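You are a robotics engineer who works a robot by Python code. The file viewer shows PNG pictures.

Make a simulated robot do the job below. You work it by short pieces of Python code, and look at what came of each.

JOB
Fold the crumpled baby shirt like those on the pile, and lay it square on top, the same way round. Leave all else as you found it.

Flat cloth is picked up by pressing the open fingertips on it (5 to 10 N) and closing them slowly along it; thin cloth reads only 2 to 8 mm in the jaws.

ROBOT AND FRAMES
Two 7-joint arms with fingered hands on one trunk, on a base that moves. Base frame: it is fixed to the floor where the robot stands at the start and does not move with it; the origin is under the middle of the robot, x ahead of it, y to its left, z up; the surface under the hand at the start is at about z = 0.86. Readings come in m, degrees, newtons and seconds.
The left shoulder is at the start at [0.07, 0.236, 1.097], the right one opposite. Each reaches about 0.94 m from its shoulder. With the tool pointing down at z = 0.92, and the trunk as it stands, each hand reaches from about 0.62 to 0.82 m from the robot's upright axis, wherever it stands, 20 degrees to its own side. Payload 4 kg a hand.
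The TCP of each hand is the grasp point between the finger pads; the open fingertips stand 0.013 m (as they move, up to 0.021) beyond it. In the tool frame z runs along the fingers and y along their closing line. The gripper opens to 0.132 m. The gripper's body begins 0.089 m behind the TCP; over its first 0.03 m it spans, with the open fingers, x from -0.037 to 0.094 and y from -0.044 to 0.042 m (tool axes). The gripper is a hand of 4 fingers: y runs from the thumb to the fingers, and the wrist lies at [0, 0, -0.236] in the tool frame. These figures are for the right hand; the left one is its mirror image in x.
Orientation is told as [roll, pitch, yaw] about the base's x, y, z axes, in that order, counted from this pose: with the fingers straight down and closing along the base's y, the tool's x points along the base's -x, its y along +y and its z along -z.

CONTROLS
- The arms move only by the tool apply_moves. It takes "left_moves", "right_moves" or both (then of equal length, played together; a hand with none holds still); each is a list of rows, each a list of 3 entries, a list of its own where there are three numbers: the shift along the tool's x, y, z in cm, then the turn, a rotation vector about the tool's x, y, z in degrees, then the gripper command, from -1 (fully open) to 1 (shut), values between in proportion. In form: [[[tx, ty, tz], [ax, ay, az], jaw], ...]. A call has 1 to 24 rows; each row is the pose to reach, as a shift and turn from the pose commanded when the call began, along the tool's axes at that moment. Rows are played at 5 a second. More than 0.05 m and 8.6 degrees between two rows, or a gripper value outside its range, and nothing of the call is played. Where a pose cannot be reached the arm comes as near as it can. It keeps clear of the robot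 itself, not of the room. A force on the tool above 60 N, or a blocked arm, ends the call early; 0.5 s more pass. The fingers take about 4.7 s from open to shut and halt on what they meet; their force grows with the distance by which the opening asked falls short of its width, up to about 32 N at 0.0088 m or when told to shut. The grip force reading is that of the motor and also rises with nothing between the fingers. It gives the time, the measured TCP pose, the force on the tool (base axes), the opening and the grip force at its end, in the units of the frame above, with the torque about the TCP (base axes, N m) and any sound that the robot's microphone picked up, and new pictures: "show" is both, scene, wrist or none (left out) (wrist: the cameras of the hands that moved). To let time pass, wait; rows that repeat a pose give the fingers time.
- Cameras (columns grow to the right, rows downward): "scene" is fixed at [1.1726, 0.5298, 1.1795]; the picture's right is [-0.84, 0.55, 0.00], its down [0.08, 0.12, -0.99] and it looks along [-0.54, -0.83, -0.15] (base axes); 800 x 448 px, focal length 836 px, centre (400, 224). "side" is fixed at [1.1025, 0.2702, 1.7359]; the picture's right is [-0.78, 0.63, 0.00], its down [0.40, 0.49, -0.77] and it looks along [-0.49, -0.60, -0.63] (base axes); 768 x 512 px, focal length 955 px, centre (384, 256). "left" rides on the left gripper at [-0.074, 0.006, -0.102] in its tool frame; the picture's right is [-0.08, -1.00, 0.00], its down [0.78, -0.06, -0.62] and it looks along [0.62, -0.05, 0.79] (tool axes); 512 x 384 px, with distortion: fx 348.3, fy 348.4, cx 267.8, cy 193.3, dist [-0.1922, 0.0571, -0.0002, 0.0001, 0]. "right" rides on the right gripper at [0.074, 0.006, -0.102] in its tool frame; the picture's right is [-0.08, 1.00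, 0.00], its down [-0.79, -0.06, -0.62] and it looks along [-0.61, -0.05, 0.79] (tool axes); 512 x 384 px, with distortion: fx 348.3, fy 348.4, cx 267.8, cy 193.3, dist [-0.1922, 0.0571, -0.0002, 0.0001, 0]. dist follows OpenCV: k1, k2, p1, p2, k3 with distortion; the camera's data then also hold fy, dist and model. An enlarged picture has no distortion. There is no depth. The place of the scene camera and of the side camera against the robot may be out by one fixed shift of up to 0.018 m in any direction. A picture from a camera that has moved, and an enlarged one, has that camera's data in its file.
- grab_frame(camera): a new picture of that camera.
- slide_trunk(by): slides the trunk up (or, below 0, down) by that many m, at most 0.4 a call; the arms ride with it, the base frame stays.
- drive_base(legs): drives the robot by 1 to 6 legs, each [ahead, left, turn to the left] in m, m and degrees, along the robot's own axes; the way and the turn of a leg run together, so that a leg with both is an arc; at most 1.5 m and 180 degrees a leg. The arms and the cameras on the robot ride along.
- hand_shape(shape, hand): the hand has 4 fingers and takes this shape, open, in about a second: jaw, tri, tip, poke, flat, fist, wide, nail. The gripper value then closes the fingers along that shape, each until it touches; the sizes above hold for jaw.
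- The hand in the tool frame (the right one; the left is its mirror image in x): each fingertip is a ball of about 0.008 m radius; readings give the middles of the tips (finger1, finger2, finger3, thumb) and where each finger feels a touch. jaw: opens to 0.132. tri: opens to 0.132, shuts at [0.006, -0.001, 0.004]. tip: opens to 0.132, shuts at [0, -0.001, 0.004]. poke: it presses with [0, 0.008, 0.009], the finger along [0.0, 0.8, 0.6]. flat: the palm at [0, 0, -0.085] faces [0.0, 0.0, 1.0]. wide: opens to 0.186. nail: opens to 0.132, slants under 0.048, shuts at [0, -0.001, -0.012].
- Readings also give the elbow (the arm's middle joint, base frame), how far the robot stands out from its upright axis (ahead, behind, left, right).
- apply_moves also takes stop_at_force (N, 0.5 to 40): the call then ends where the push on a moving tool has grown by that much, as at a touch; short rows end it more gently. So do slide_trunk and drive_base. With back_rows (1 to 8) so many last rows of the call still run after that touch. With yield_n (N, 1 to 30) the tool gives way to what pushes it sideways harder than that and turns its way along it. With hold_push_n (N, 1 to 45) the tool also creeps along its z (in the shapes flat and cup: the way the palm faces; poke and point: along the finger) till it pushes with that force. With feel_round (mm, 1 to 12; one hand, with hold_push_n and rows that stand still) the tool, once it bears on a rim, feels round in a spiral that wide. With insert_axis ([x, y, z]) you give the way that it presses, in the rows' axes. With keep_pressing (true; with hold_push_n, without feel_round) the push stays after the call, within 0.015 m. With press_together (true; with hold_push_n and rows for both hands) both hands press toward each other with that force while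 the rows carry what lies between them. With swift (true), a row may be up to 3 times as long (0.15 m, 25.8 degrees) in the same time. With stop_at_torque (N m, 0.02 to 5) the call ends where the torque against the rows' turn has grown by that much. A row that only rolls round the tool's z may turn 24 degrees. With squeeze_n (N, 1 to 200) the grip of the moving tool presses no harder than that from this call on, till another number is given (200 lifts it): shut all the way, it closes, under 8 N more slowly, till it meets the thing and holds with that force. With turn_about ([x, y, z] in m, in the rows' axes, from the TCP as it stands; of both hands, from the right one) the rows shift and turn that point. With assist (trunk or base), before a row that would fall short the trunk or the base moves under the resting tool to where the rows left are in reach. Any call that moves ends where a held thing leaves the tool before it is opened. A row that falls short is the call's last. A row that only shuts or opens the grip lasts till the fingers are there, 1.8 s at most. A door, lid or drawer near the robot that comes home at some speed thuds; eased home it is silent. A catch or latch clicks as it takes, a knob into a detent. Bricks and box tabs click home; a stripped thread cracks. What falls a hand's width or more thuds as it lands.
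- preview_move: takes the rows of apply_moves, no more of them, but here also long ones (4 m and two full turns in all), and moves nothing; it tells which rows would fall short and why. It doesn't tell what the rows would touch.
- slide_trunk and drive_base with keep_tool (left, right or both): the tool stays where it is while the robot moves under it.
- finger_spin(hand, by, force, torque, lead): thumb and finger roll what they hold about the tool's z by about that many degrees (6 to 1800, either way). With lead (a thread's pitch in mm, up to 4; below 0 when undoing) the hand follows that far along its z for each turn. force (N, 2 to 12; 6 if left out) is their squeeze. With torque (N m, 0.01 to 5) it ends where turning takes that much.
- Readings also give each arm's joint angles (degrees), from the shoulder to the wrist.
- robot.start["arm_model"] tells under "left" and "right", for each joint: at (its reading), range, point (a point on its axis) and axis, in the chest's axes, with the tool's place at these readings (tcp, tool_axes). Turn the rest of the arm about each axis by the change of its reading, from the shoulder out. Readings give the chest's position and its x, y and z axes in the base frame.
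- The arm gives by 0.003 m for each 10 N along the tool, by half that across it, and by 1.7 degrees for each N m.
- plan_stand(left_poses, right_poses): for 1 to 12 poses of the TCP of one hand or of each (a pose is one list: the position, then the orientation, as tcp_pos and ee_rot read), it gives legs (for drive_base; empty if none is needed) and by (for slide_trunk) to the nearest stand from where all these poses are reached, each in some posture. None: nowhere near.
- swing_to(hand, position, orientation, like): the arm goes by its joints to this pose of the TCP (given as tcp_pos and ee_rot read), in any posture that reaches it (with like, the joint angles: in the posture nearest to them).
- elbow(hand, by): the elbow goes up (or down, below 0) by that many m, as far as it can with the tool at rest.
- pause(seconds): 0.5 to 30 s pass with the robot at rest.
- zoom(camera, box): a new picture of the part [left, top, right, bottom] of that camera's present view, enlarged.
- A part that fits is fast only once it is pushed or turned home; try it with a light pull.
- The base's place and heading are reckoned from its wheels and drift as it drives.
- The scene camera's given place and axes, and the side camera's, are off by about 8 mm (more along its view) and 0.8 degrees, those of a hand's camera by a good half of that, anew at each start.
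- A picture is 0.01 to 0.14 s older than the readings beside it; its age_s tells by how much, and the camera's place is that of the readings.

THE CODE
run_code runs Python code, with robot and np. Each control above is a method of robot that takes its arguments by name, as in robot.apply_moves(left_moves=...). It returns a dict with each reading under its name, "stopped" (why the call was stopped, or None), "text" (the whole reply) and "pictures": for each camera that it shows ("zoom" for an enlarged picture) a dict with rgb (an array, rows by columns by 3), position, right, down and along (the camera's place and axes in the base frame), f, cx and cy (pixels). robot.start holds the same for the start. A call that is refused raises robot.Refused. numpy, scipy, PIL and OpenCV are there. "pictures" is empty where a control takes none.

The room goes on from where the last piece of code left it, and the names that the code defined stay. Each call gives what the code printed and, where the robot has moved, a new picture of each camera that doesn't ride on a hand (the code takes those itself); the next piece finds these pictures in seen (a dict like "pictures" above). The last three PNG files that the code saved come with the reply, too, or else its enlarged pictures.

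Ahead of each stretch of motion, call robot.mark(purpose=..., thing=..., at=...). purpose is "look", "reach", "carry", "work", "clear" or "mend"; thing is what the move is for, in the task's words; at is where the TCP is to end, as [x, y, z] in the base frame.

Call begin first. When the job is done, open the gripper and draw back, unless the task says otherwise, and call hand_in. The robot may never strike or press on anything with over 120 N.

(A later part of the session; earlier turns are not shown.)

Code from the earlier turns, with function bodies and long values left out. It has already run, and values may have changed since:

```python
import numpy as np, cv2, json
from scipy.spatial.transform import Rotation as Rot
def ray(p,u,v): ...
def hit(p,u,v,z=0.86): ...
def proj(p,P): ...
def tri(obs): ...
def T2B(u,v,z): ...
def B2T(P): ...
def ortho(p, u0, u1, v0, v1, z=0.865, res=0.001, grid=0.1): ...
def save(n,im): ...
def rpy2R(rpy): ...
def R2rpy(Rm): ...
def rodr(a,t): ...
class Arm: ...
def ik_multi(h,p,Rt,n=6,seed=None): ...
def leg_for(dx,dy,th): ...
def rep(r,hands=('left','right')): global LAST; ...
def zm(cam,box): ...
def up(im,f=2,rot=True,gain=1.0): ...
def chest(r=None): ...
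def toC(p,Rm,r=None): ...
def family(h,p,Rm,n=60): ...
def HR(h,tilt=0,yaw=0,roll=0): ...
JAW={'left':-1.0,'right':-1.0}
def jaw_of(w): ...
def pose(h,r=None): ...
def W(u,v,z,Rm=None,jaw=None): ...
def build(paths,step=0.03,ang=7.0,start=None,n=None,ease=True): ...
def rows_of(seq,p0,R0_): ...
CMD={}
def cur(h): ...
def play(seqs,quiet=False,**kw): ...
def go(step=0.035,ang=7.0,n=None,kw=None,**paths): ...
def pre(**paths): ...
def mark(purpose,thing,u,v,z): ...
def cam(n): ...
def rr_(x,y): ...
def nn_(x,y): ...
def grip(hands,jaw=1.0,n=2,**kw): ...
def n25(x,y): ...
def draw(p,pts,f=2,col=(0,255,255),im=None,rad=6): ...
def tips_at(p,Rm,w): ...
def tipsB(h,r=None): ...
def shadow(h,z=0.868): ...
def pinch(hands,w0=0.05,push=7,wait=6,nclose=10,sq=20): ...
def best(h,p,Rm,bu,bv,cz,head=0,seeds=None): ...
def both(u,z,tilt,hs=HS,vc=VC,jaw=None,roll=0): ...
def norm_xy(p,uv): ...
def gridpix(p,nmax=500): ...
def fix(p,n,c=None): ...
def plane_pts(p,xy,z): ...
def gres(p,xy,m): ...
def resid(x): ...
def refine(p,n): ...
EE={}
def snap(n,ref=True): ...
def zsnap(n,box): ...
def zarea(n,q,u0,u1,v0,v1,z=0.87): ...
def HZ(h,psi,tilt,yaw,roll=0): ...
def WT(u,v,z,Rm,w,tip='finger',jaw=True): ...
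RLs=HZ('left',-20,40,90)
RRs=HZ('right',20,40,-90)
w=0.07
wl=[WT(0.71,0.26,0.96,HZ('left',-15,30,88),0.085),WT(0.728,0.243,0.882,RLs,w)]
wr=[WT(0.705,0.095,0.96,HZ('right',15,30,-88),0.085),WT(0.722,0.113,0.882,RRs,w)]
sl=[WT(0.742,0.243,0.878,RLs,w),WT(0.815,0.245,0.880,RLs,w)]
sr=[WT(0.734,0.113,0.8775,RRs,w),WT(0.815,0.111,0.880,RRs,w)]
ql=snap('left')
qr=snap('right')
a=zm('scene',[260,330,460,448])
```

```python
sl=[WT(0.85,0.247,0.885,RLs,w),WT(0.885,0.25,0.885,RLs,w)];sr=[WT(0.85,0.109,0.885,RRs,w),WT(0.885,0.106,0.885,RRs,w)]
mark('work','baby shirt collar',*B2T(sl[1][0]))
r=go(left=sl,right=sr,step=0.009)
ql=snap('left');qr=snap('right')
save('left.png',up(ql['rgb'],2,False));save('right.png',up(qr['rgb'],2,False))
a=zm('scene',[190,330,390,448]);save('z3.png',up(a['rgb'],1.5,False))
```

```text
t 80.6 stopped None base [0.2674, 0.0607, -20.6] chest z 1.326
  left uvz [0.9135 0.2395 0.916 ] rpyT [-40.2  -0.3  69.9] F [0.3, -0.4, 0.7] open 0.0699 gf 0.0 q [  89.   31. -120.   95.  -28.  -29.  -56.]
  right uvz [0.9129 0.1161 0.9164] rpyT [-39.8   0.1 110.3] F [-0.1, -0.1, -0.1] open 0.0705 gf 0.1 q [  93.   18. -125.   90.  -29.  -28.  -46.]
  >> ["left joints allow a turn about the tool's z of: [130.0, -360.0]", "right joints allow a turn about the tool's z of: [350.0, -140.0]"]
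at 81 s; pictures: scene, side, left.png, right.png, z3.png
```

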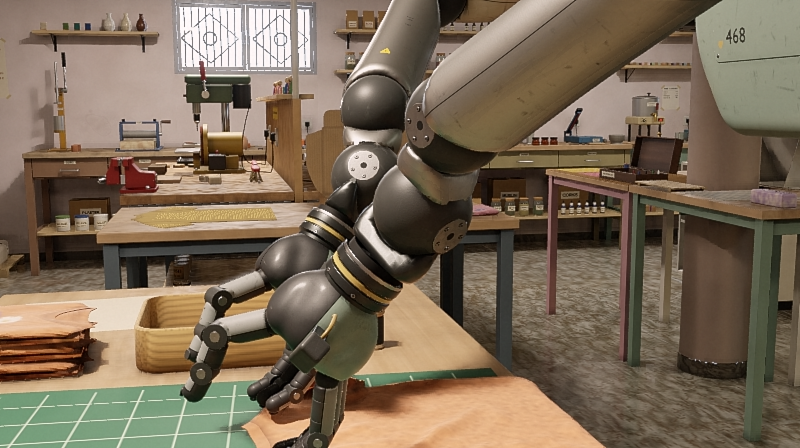

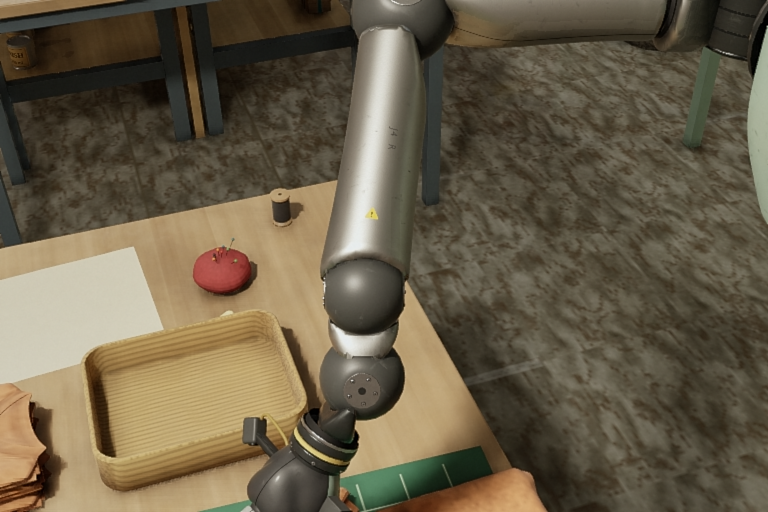

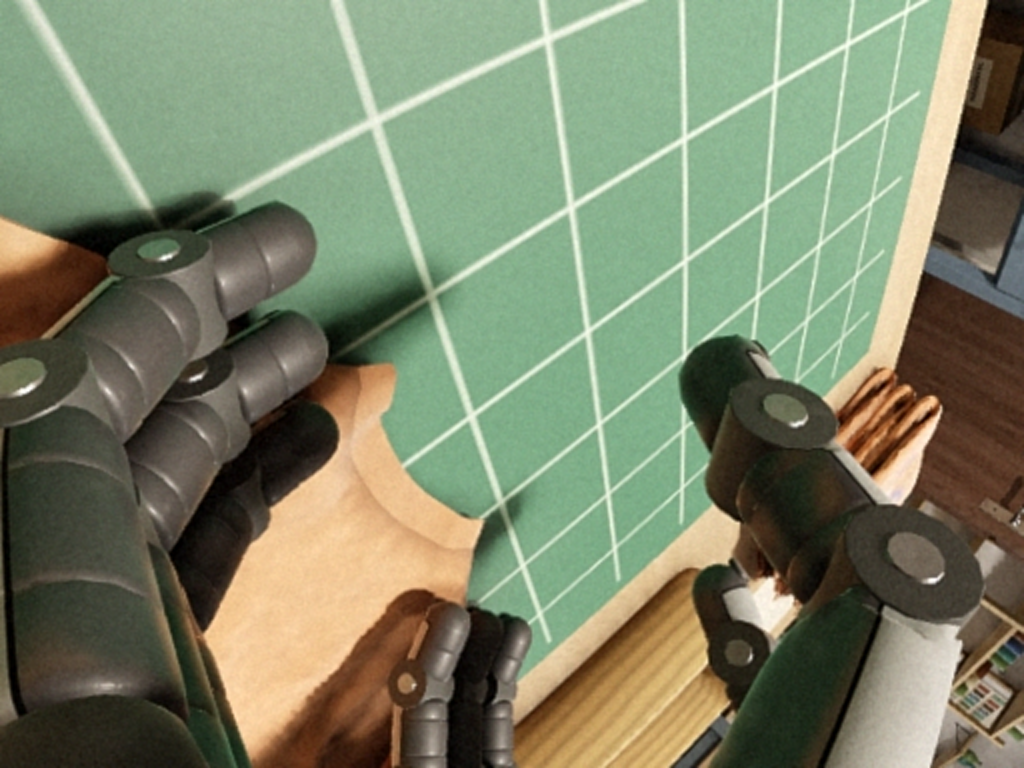

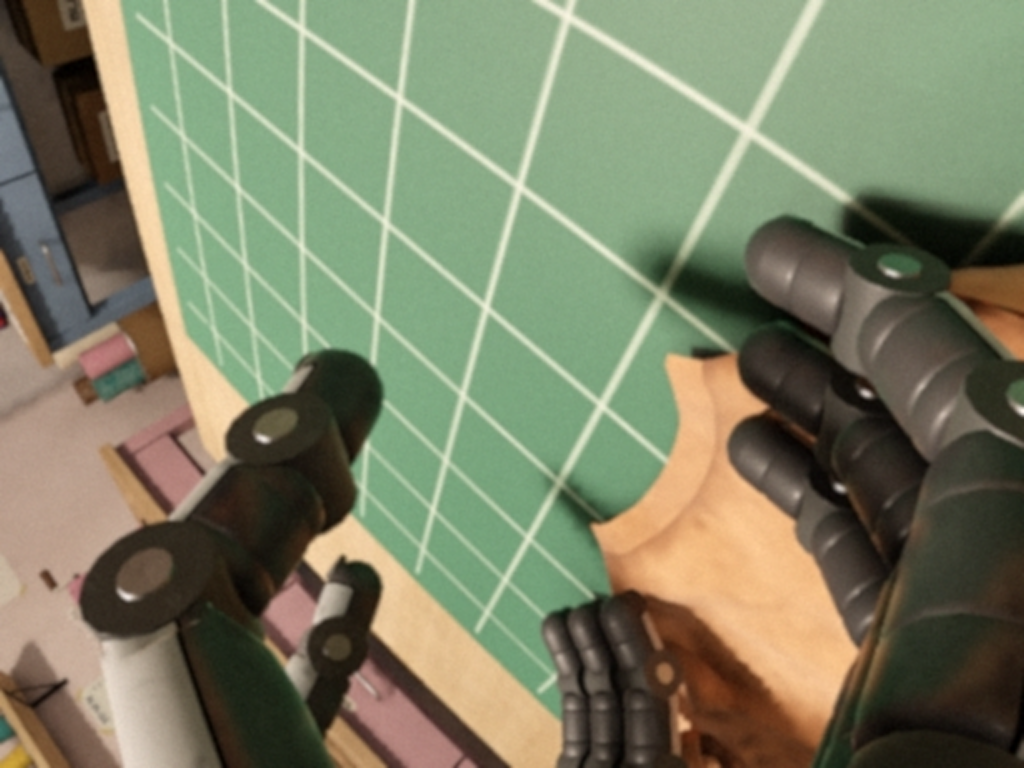

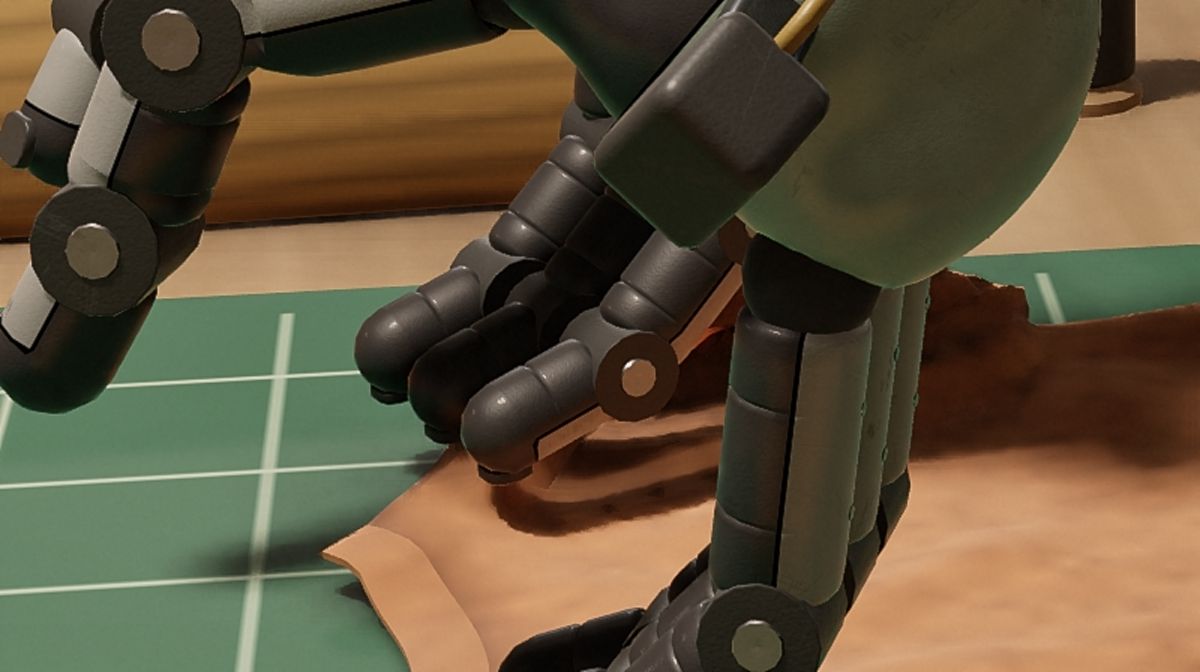

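```python
mark('reach','baby shirt sleeves',0.77,0.30,1.11)
wl=[W(0.90,0.255,0.97,HZ('left',-15,38,80)),W(0.77,0.30,1.11,HR('left',33,0,-6),-1)]
wr=[W(0.90,0.10,0.97,HZ('right',15,38,-80)),W(0.77,0.05,1.11,HR('right',33,0,6),-1)]
r=go(left=wl,right=wr,step=0.035,ang=7.5)
ql=snap('left');qr=snap('right');print(EE)
save('left.png',np.hstack([up(ql['rgb'],1.5,False),up(qr['rgb'],1.5,False)]))
zl5=zarea('left',ql,0.54,0.93,-0.01,0.37);zr5=zarea('right',qr,0.54,0.93,-0.01,0.37)
save('o1.png',np.hstack([ortho(zl5,0.52,0.94,-0.03,0.39,z=0.87,res=0.0005,grid=0.05),ortho(zr5,0.52,0.94,-0.03,0.39,z=0.87,res=0.0005,grid=0.05)]))
zl6=zarea('left',ql,0.74,0.90,0.22,0.36);zr6=zarea('right',qr,0.74,0.90,-0.01,0.13)
save('z1.png',np.hstack([up(zl6['rgb'][:,60:452],2,False),up(zr6['rgb'][:,60:452],2,False)]))
```

```text
t 83.5 stopped None base [0.2674, 0.0607, -20.6] chest z 1.3257
  left uvz [0.7706 0.3006 1.111 ] rpyT [ -6.9 -32.5   3.7] F [0.2, -0.5, 0.3] open 0.1131 gf 0.0 q [ 126.   40. -122.  132.  -61.  -17.  -91.]
  right uvz [0.7702 0.0502 1.1099] rpyT [ -7.   32.8 176. ] F [-0.3, 0.4, -0.3] open 0.1137 gf 0.0 q [ 131.   24. -126.  128.  -54.  -14.  -80.]
  >> ["left joints allow a turn about the tool's z of: [80.0, -260.0]", "right joints allow a turn about the tool's z of: [260.0, -90.0]"]
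{'left': array([ 0.0001, -0.0002,  0.0003,  0.0002, -0.0037,  0.    ]), 'right': array([ 0.0005, -0.0009, -0.0001,  0.0019,  0.0001,  0.0001])}
at 84 s; pictures: scene, side, left.png, o1.png, z1.png
```

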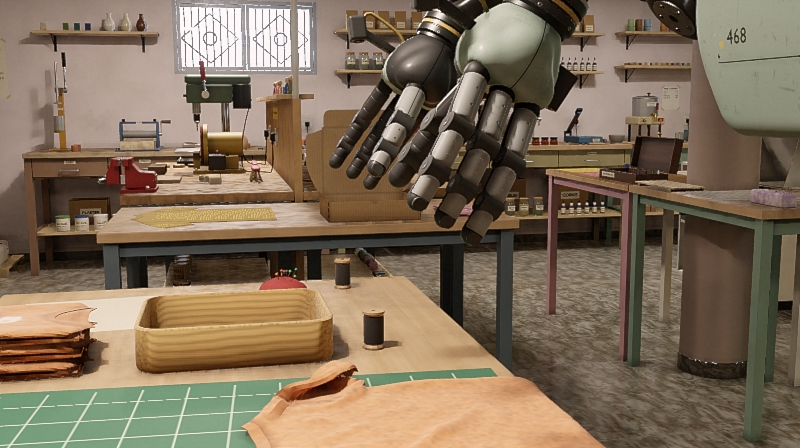

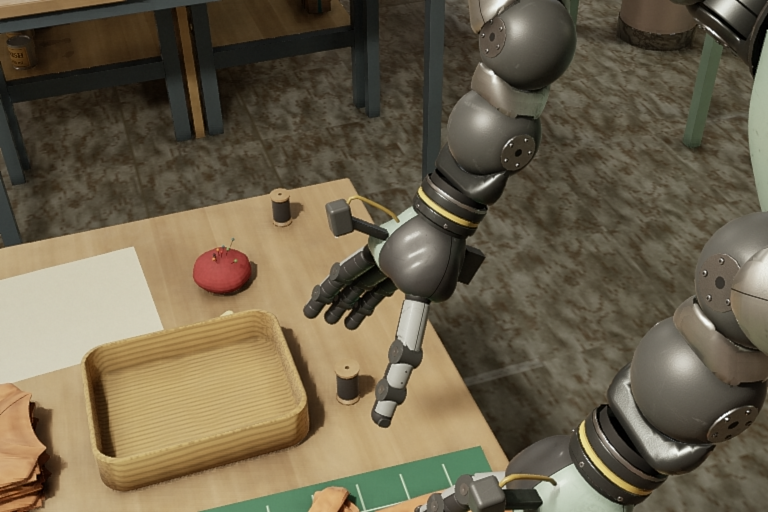

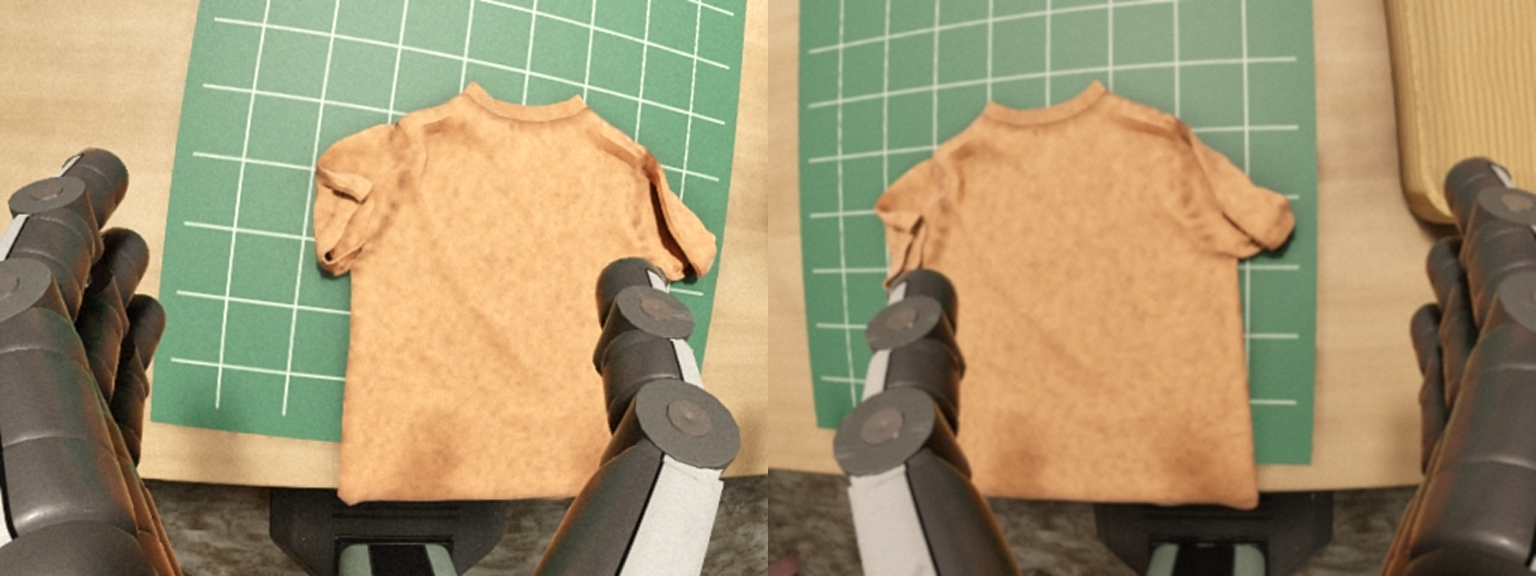

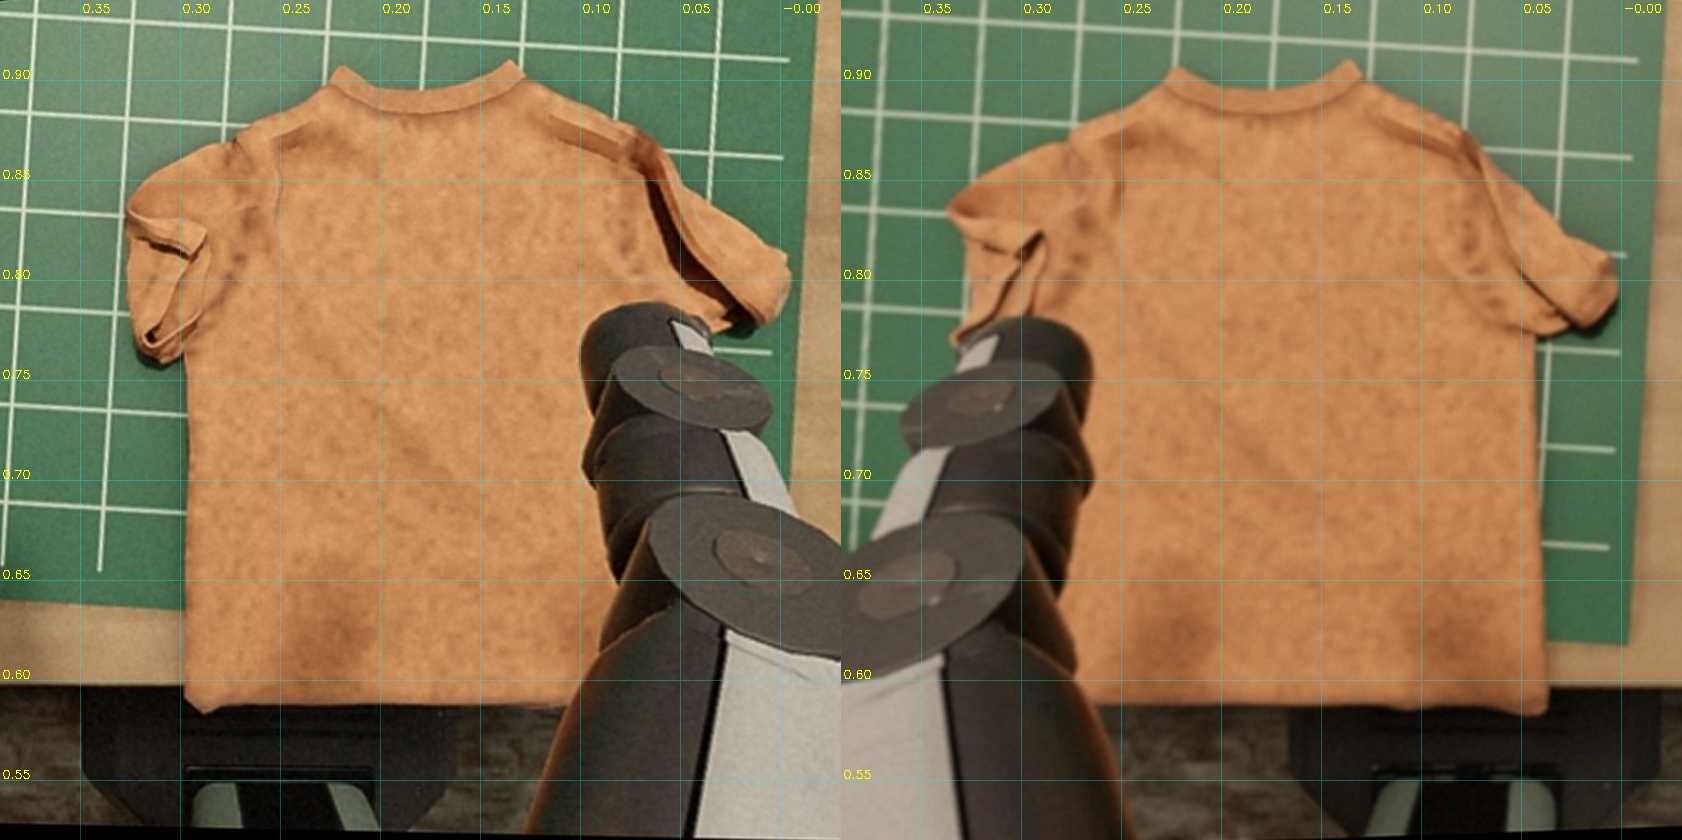

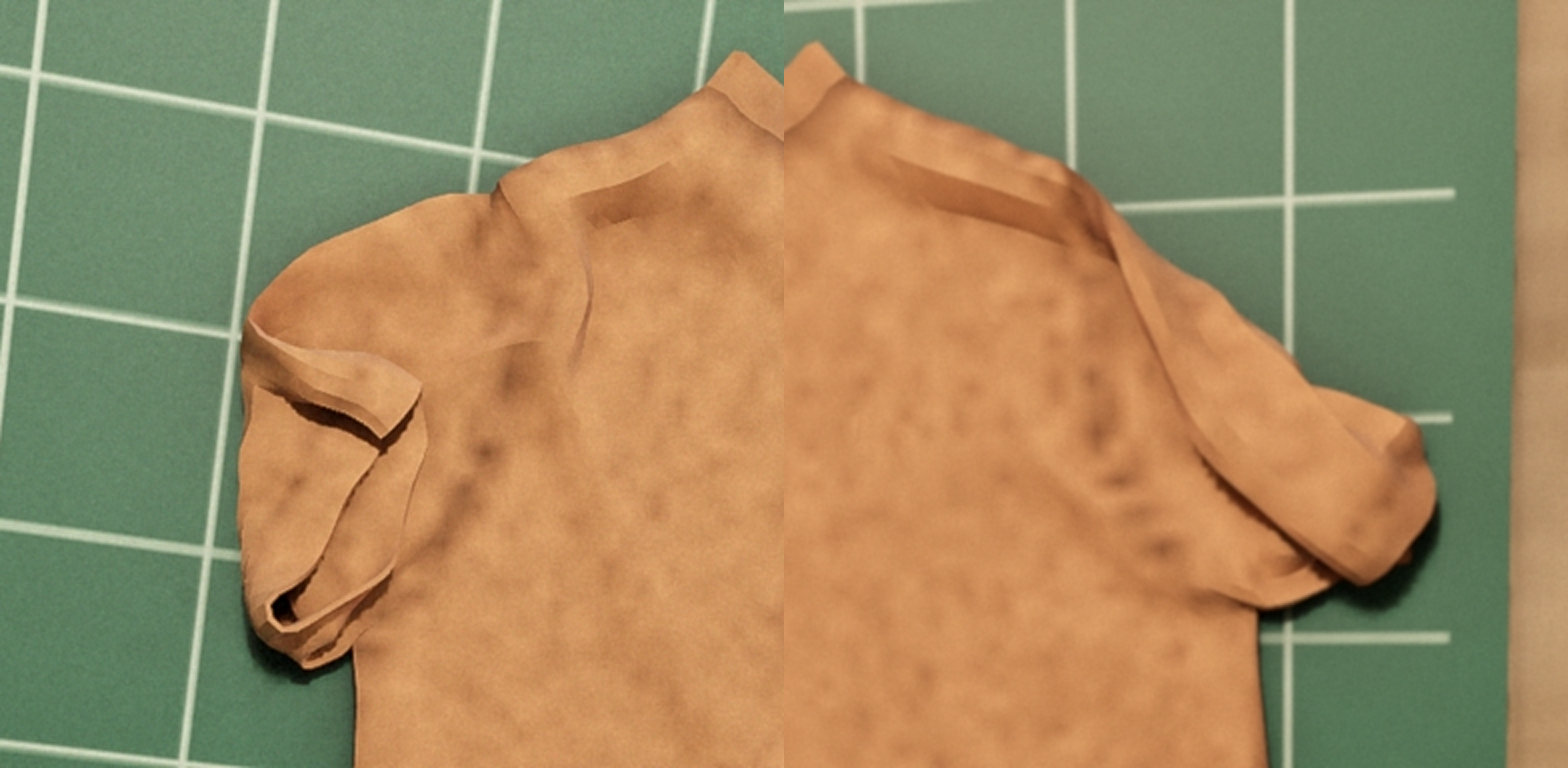

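```python
w=0.07
RLp=HZ('left',-12,27,90);RRp=HZ('right',12,27,-90)
wl=[WT(0.85,0.265,0.96,HZ('left',-10,28,75),0.08),WT(0.865,0.251,0.880,RLp,w)]
wr=[WT(0.855,0.09,0.96,HZ('right',10,28,-75),0.08),WT(0.871,0.107,0.880,RRp,w)]
pre(left=wl+[WT(0.917,0.251,0.874,RLp,w)],right=wr+[WT(0.923,0.107,0.874,RRp,w)])
mark('reach','baby shirt shoulders',*B2T(wl[1][0]))
r=go(left=wl,right=wr,step=0.03,ang=7.5)
for h in ('left','right'): print(h,B2T(tipsB(h)))
ql=snap('left');qr=snap('right')
save('left.png',np.hstack([up(ql['rgb'],1.5,False),up(qr['rgb'],1.5,False)]))
a=zm('side',[440,430,570,512]);save('z3.png',up(a['rgb'],1.3,False))
```

```text
preview: every row is in reach
left fingertips at the last pose, as now bent (base frame): [[0.936, -0.044, 0.86], [0.924, -0.064, 0.859], [0.912, -0.083, 0.859], [1.036, -0.133, 0.928]]
right fingertips at the last pose, as now bent (base frame): [[0.874, -0.233, 0.859], [0.876, -0.21, 0.86], [0.88, -0.187, 0.86], [1.007, -0.229, 0.929]]
t 86.8 stopped None base [0.2674, 0.0607, -20.6] chest z 1.3245
  left uvz [0.9008 0.2428 0.9045] rpyT [-27.2   0.1  78. ] F [0.2, -0.4, 0.4] open 0.0696 gf 0.1 q [  92.   24. -118.   88.  -45.  -19.  -40.]
  right uvz [0.9058 0.1153 0.9039] rpyT [-27.1  -0.1 102.1] F [-0.3, 0.3, 0.0] open 0.0678 gf 0.1 q [  93.   11. -122.   80.  -45.  -15.  -33.]
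  >> ["left joints allow a turn about the tool's z of: [150.0, -360.0]", "right joints allow a turn about the tool's z of: [360.0, -150.0]"]
left [[0.8715 0.2731 0.8805]
 [0.8663 0.2506 0.8806]
 [0.8615 0.2272 0.8811]
 [0.9414 0.2339 0.9216]]
right [[0.8766 0.0854 0.8805]
 [0.872  0.1085 0.8811]
 [0.868  0.131  0.8812]
 [0.9455 0.1243 0.9198]]
at 87 s; pictures: scene, side, left.png, z3.png
```

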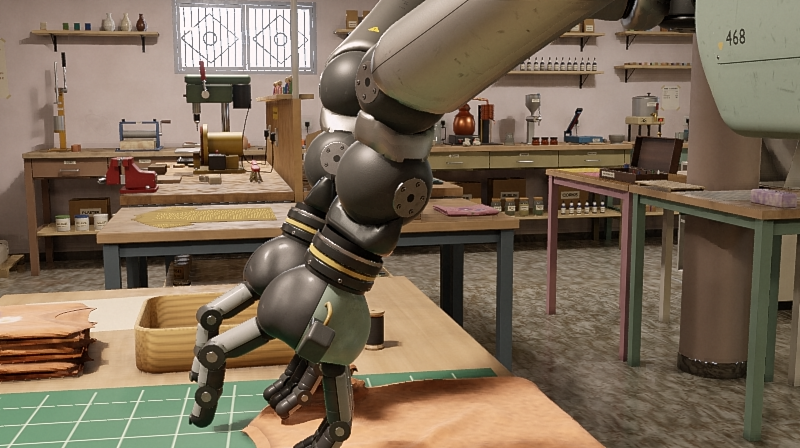

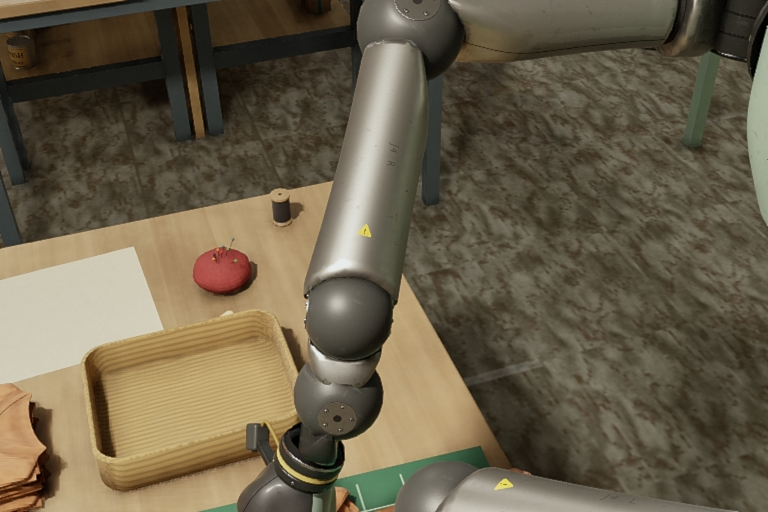

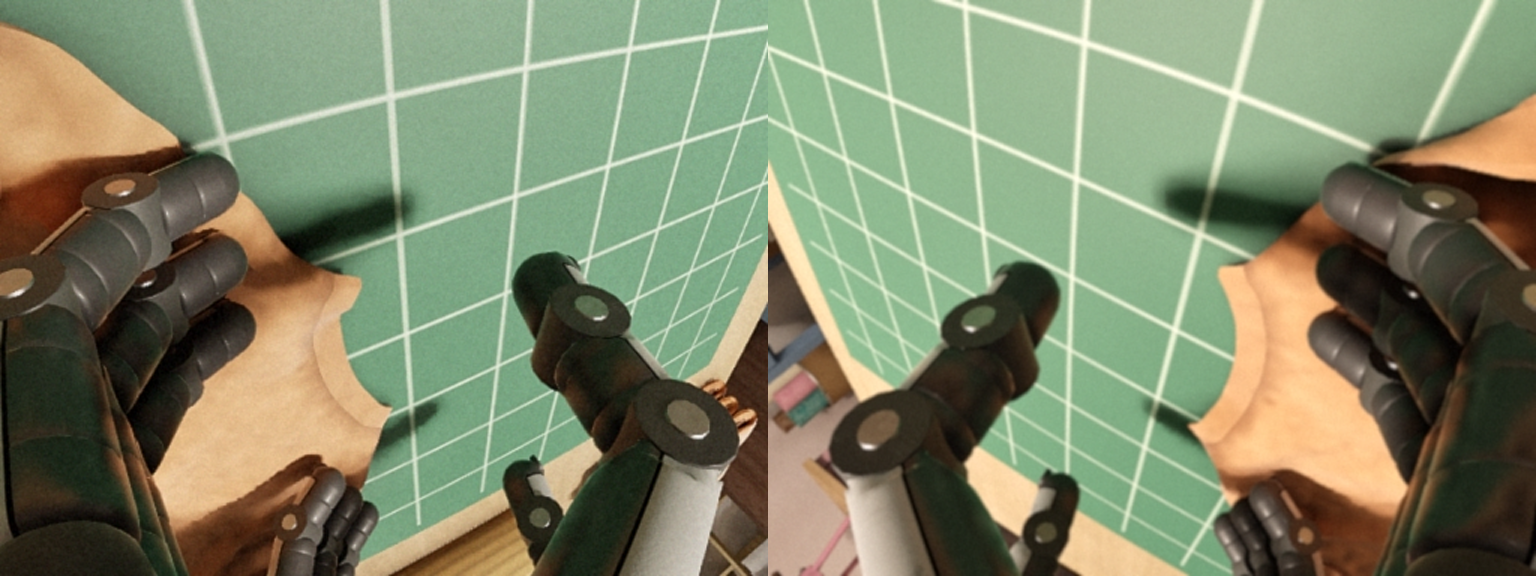

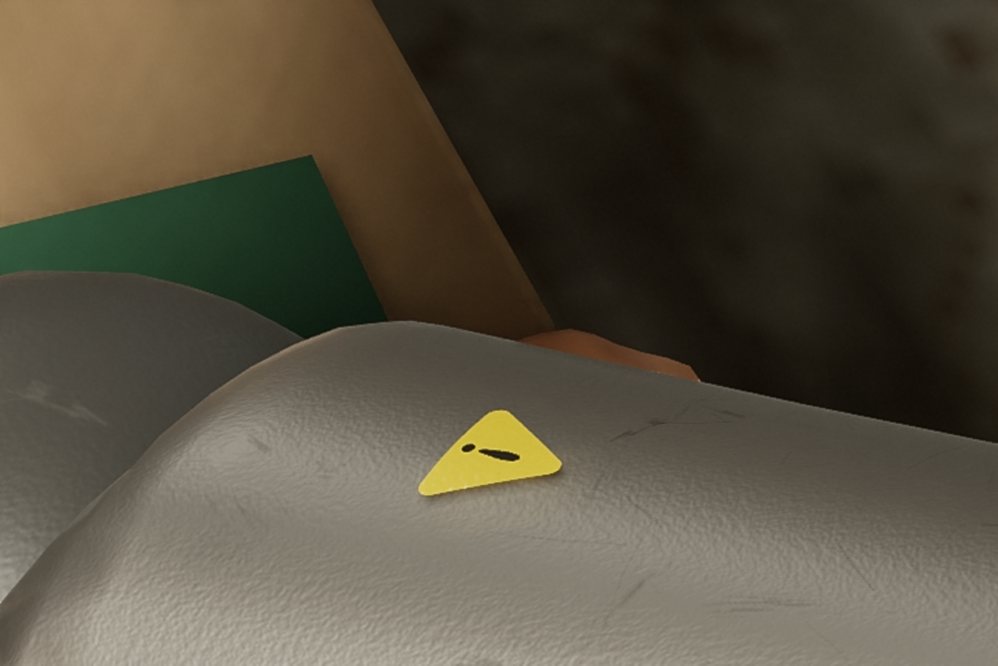

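```python
def drag(hands,d,push=2.5,wait=6,n=10):
    seqs={}
    for h in hands:
        p,Rm=pose(h);dd=d[h] if isinstance(d,dict) else d
        f=np.r_[np.zeros(wait),(1-np.cos(np.linspace(0,np.pi,n+1)[1:]))/2]
        seqs[h]=[(p+T2B(*dd)*x,Rm,JAW[h]) for x in f];CMD.pop(h,None)
    r=play(seqs,hold_push_n=push)
    for h in hands: CMD.pop(h,None)
    return r
mark('work','baby shirt shoulders',0.953,0.243,0.90)
r=drag(['left','right'],(0.05,0.0,0))
for h in ('left','right'): print(h,B2T(tipsB(h)))
ql=snap('left');qr=snap('right')
save('left.png',np.hstack([up(ql['rgb'],1.5,False),up(qr['rgb'],1.5,False)]))
a=zm('scene',[400,348,580,448]);save('z3.png',up(a['rgb'],1.3,False))
```

```text
t 90.8 stopped None base [0.2674, 0.0607, -20.6] chest z 1.3245
  left uvz [0.9536 0.2417 0.8977] rpyT [-27.1   0.1  77.9] F [0.0, -0.4, 0.7] open 0.0702 gf 0.0 q [  90.   19. -118.   73.  -43.  -12.  -46.]
  right uvz [0.9597 0.1166 0.8967] rpyT [-27.   -0.2 102.2] F [-0.4, 0.2, 0.2] open 0.0693 gf 0.0 q [  90.    6. -122.   64.  -43.   -7.  -40.]
  >> ["left joints allow a turn about the tool's z of: [140.0, -360.0]", "right joints allow a turn about the tool's z of: [360.0, -150.0]"]
left [[0.9236 0.2714 0.873 ]
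 [0.9182 0.2491 0.8738]
 [0.9141 0.227  0.8736]
 [0.9943 0.2328 0.9147]]
right [[0.9292 0.086  0.873 ]
 [0.9252 0.1098 0.8724]
 [0.9194 0.1314 0.8729]
 [0.9995 0.1255 0.9125]]
at 91 s; pictures: scene, side, left.png, z3.png
```

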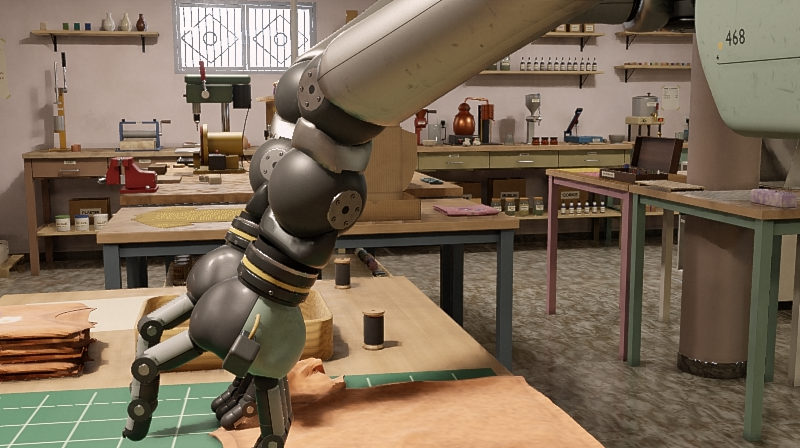

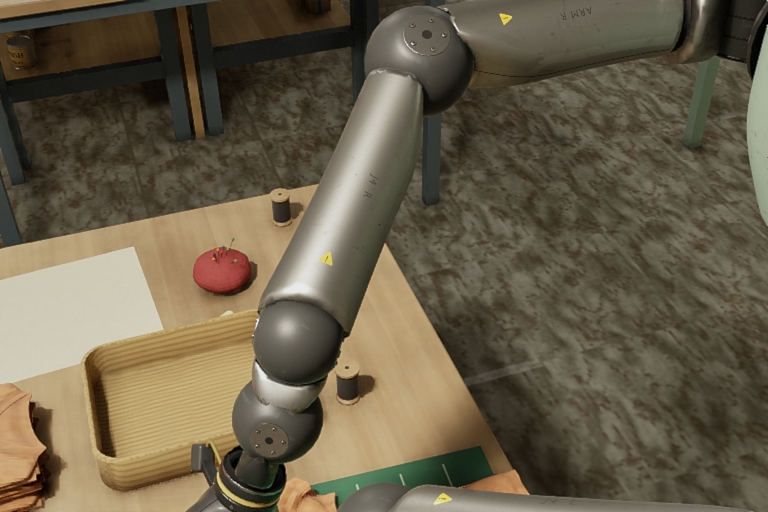

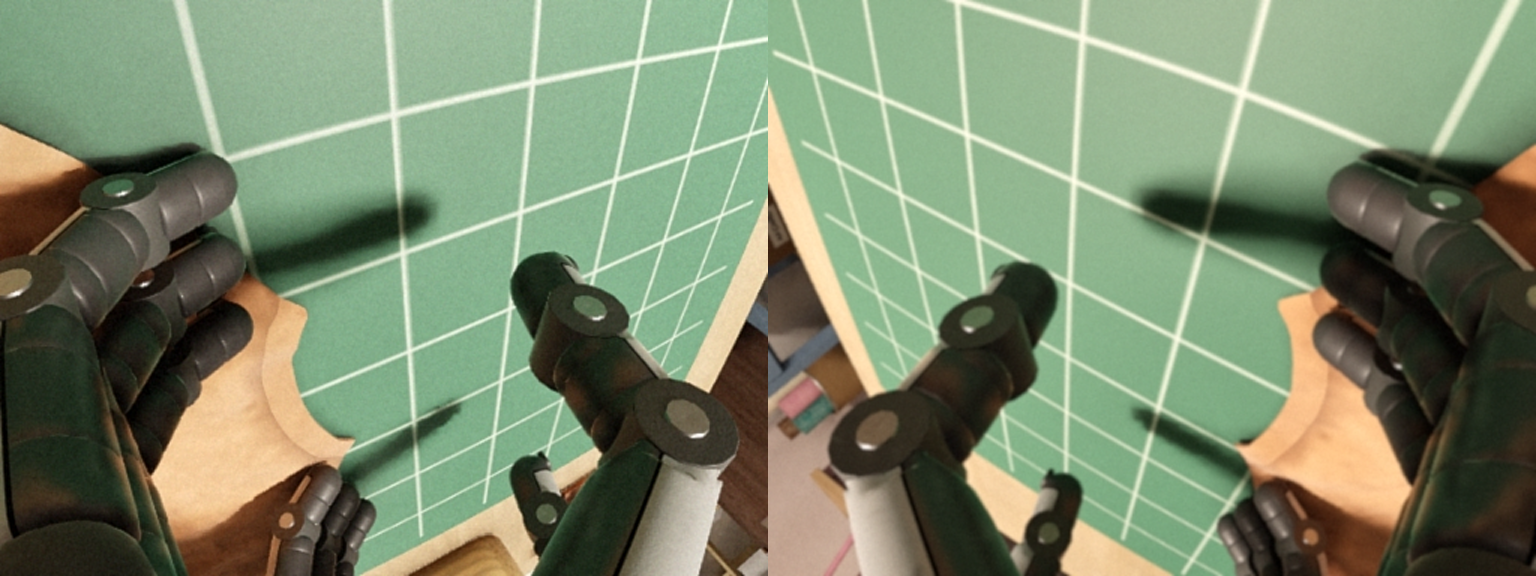

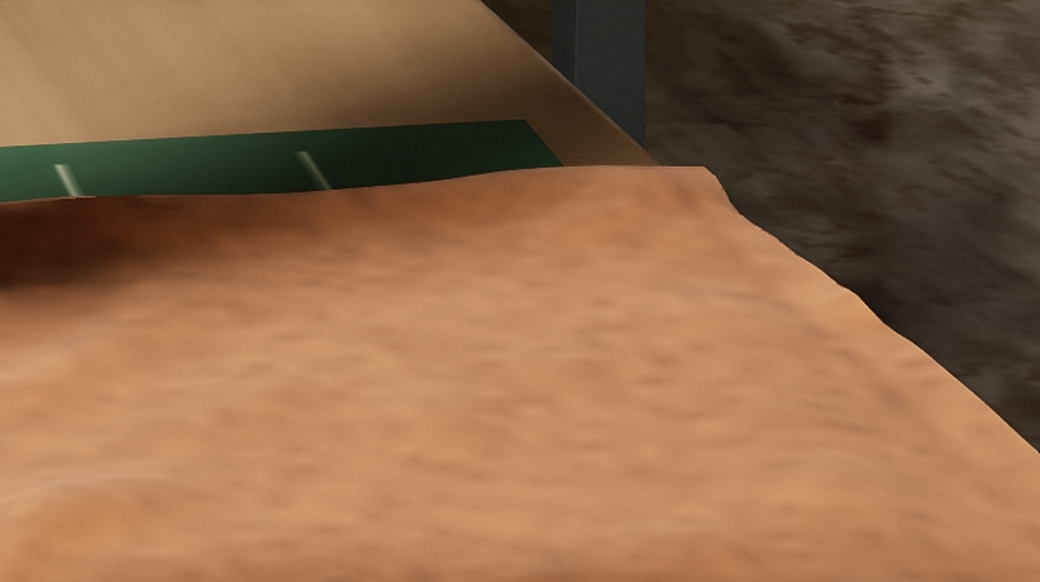

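```python
RRk=HZ('right',-40,36,-90);wk=0.055
RLk=HZ('left',90,28,90);wkl=0.07
for h,ww in (('right',WT(0.815,0.056,0.878,RRk,wk)),('right',WT(0.885,-0.003,0.878,RRk,wk)),('left',WT(0.832,0.268,0.878,RLk,wkl)),('left',WT(0.828,0.375,0.878,RLk,wkl))): print(h,best(h,ww[0],ww[1],0.23,0.148,1.326,seeds=([90,10,-120,75,-43,-10,-40],[90,10,-120,75,-43,-10,40],[80,20,-110,75,-70,-10,60])))
wr=[WT(0.915,0.10,0.915,HZ('right',5,29,-90),0.065),WT(0.835,0.065,0.935,HZ('right',-30,35,-90),wk),WT(0.812,0.058,0.91,RRk,wk)]
wl=[WT(0.91,0.26,0.915,HZ('left',-5,27,90),wkl),WT(0.86,0.32,0.98,HZ('left',35,20,90),wkl),WT(0.835,0.33,1.0,HZ('left',60,15,90),wkl)]
pre(left=wl,right=wr)
```

```text
right (6, array([  91,    2, -123,   83,  -78,  -26,   36]))
right (12, array([  87,   10, -118,   72,  -72,  -29,   16]))
left (1, array([  90,   -5, -129,   54,  -83,    8,   59]))
left (4, array([  93,   11, -128,   68,  -80,    1,   57]))
preview: every row is in reach
left fingertips at the last pose, as now bent (base frame): [[0.882, 0.043, 1.0], [0.897, 0.025, 1.0], [0.912, 0.008, 1.0], [0.962, 0.08, 1.024]]
right fingertips at the last pose, as now bent (base frame): [[0.759, -0.229, 0.906], [0.779, -0.218, 0.906], [0.799, -0.206, 0.906], [0.814, -0.278, 0.958]]
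at 91 s; pictures: scene, side
```

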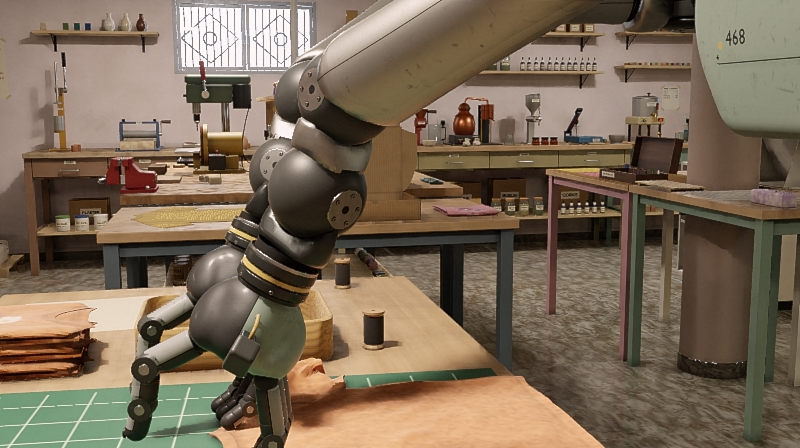

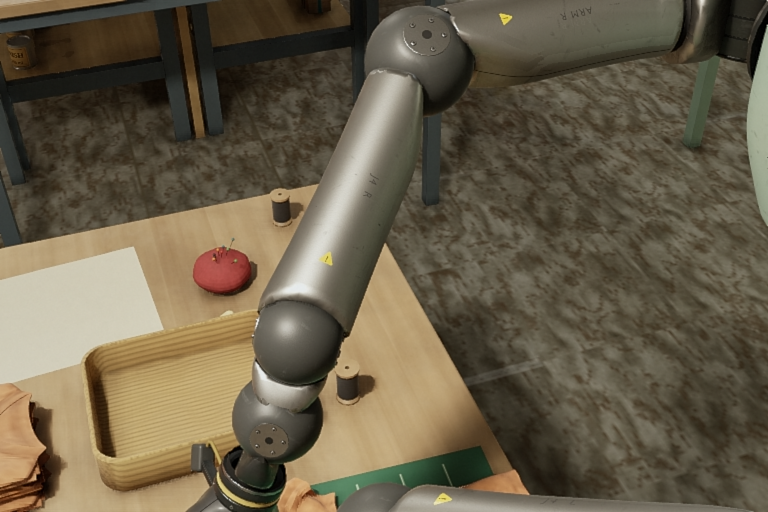

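```python
mark('reach','baby shirt right sleeve',*B2T(wr[-1][0]))
r=go(left=wl,right=wr,step=0.025,ang=7)
ql=snap('left');qr=snap('right');print(EE)
save('left.png',np.hstack([up(ql['rgb'],1.5,False),draw(qr,shadow('right',0.87),1.5)]))
save('o1.png',np.hstack([ortho(ql,0.72,0.98,0.1,0.40,z=0.872,res=0.0005,grid=0.05),ortho(qr,0.72,0.98,-0.08,0.22,z=0.875,res=0.0005,grid=0.05)]))
a=zm('scene',[230,330,410,431]);save('z3.png',up(a['rgb'],1.3,False))
```

```text
t 93.8 stopped None base [0.2674, 0.0607, -20.6] chest z 1.3269
  left uvz [0.8545 0.3653 1.0157] rpyT [-15.1  -0.1 150.1] F [0.0, -0.2, -0.4] open 0.0702 gf 0.0 q [ 109.   23. -122.   86.  -74.    6.   32.]
  right uvz [0.8313 0.0415 0.9349] rpyT [-35.8   0.1  49.9] F [-0.1, 0.3, -0.3] open 0.0546 gf 0.1 q [  99.   -1. -128.   89.  -76.  -18.   42.]
  >> ["left joints allow a turn about the tool's z of: [210.0, -140.0]", "right joints allow a turn about the tool's z of: [130.0, -220.0]"]
{'left': array([ 0.0038, -0.0011, -0.0014, -0.0041,  0.0054,  0.0045]), 'right': array([-0.0012,  0.0004, -0.0002, -0.0003, -0.0021, -0.0008])}
at 94 s; pictures: scene, side, left.png, o1.png, z3.png
```

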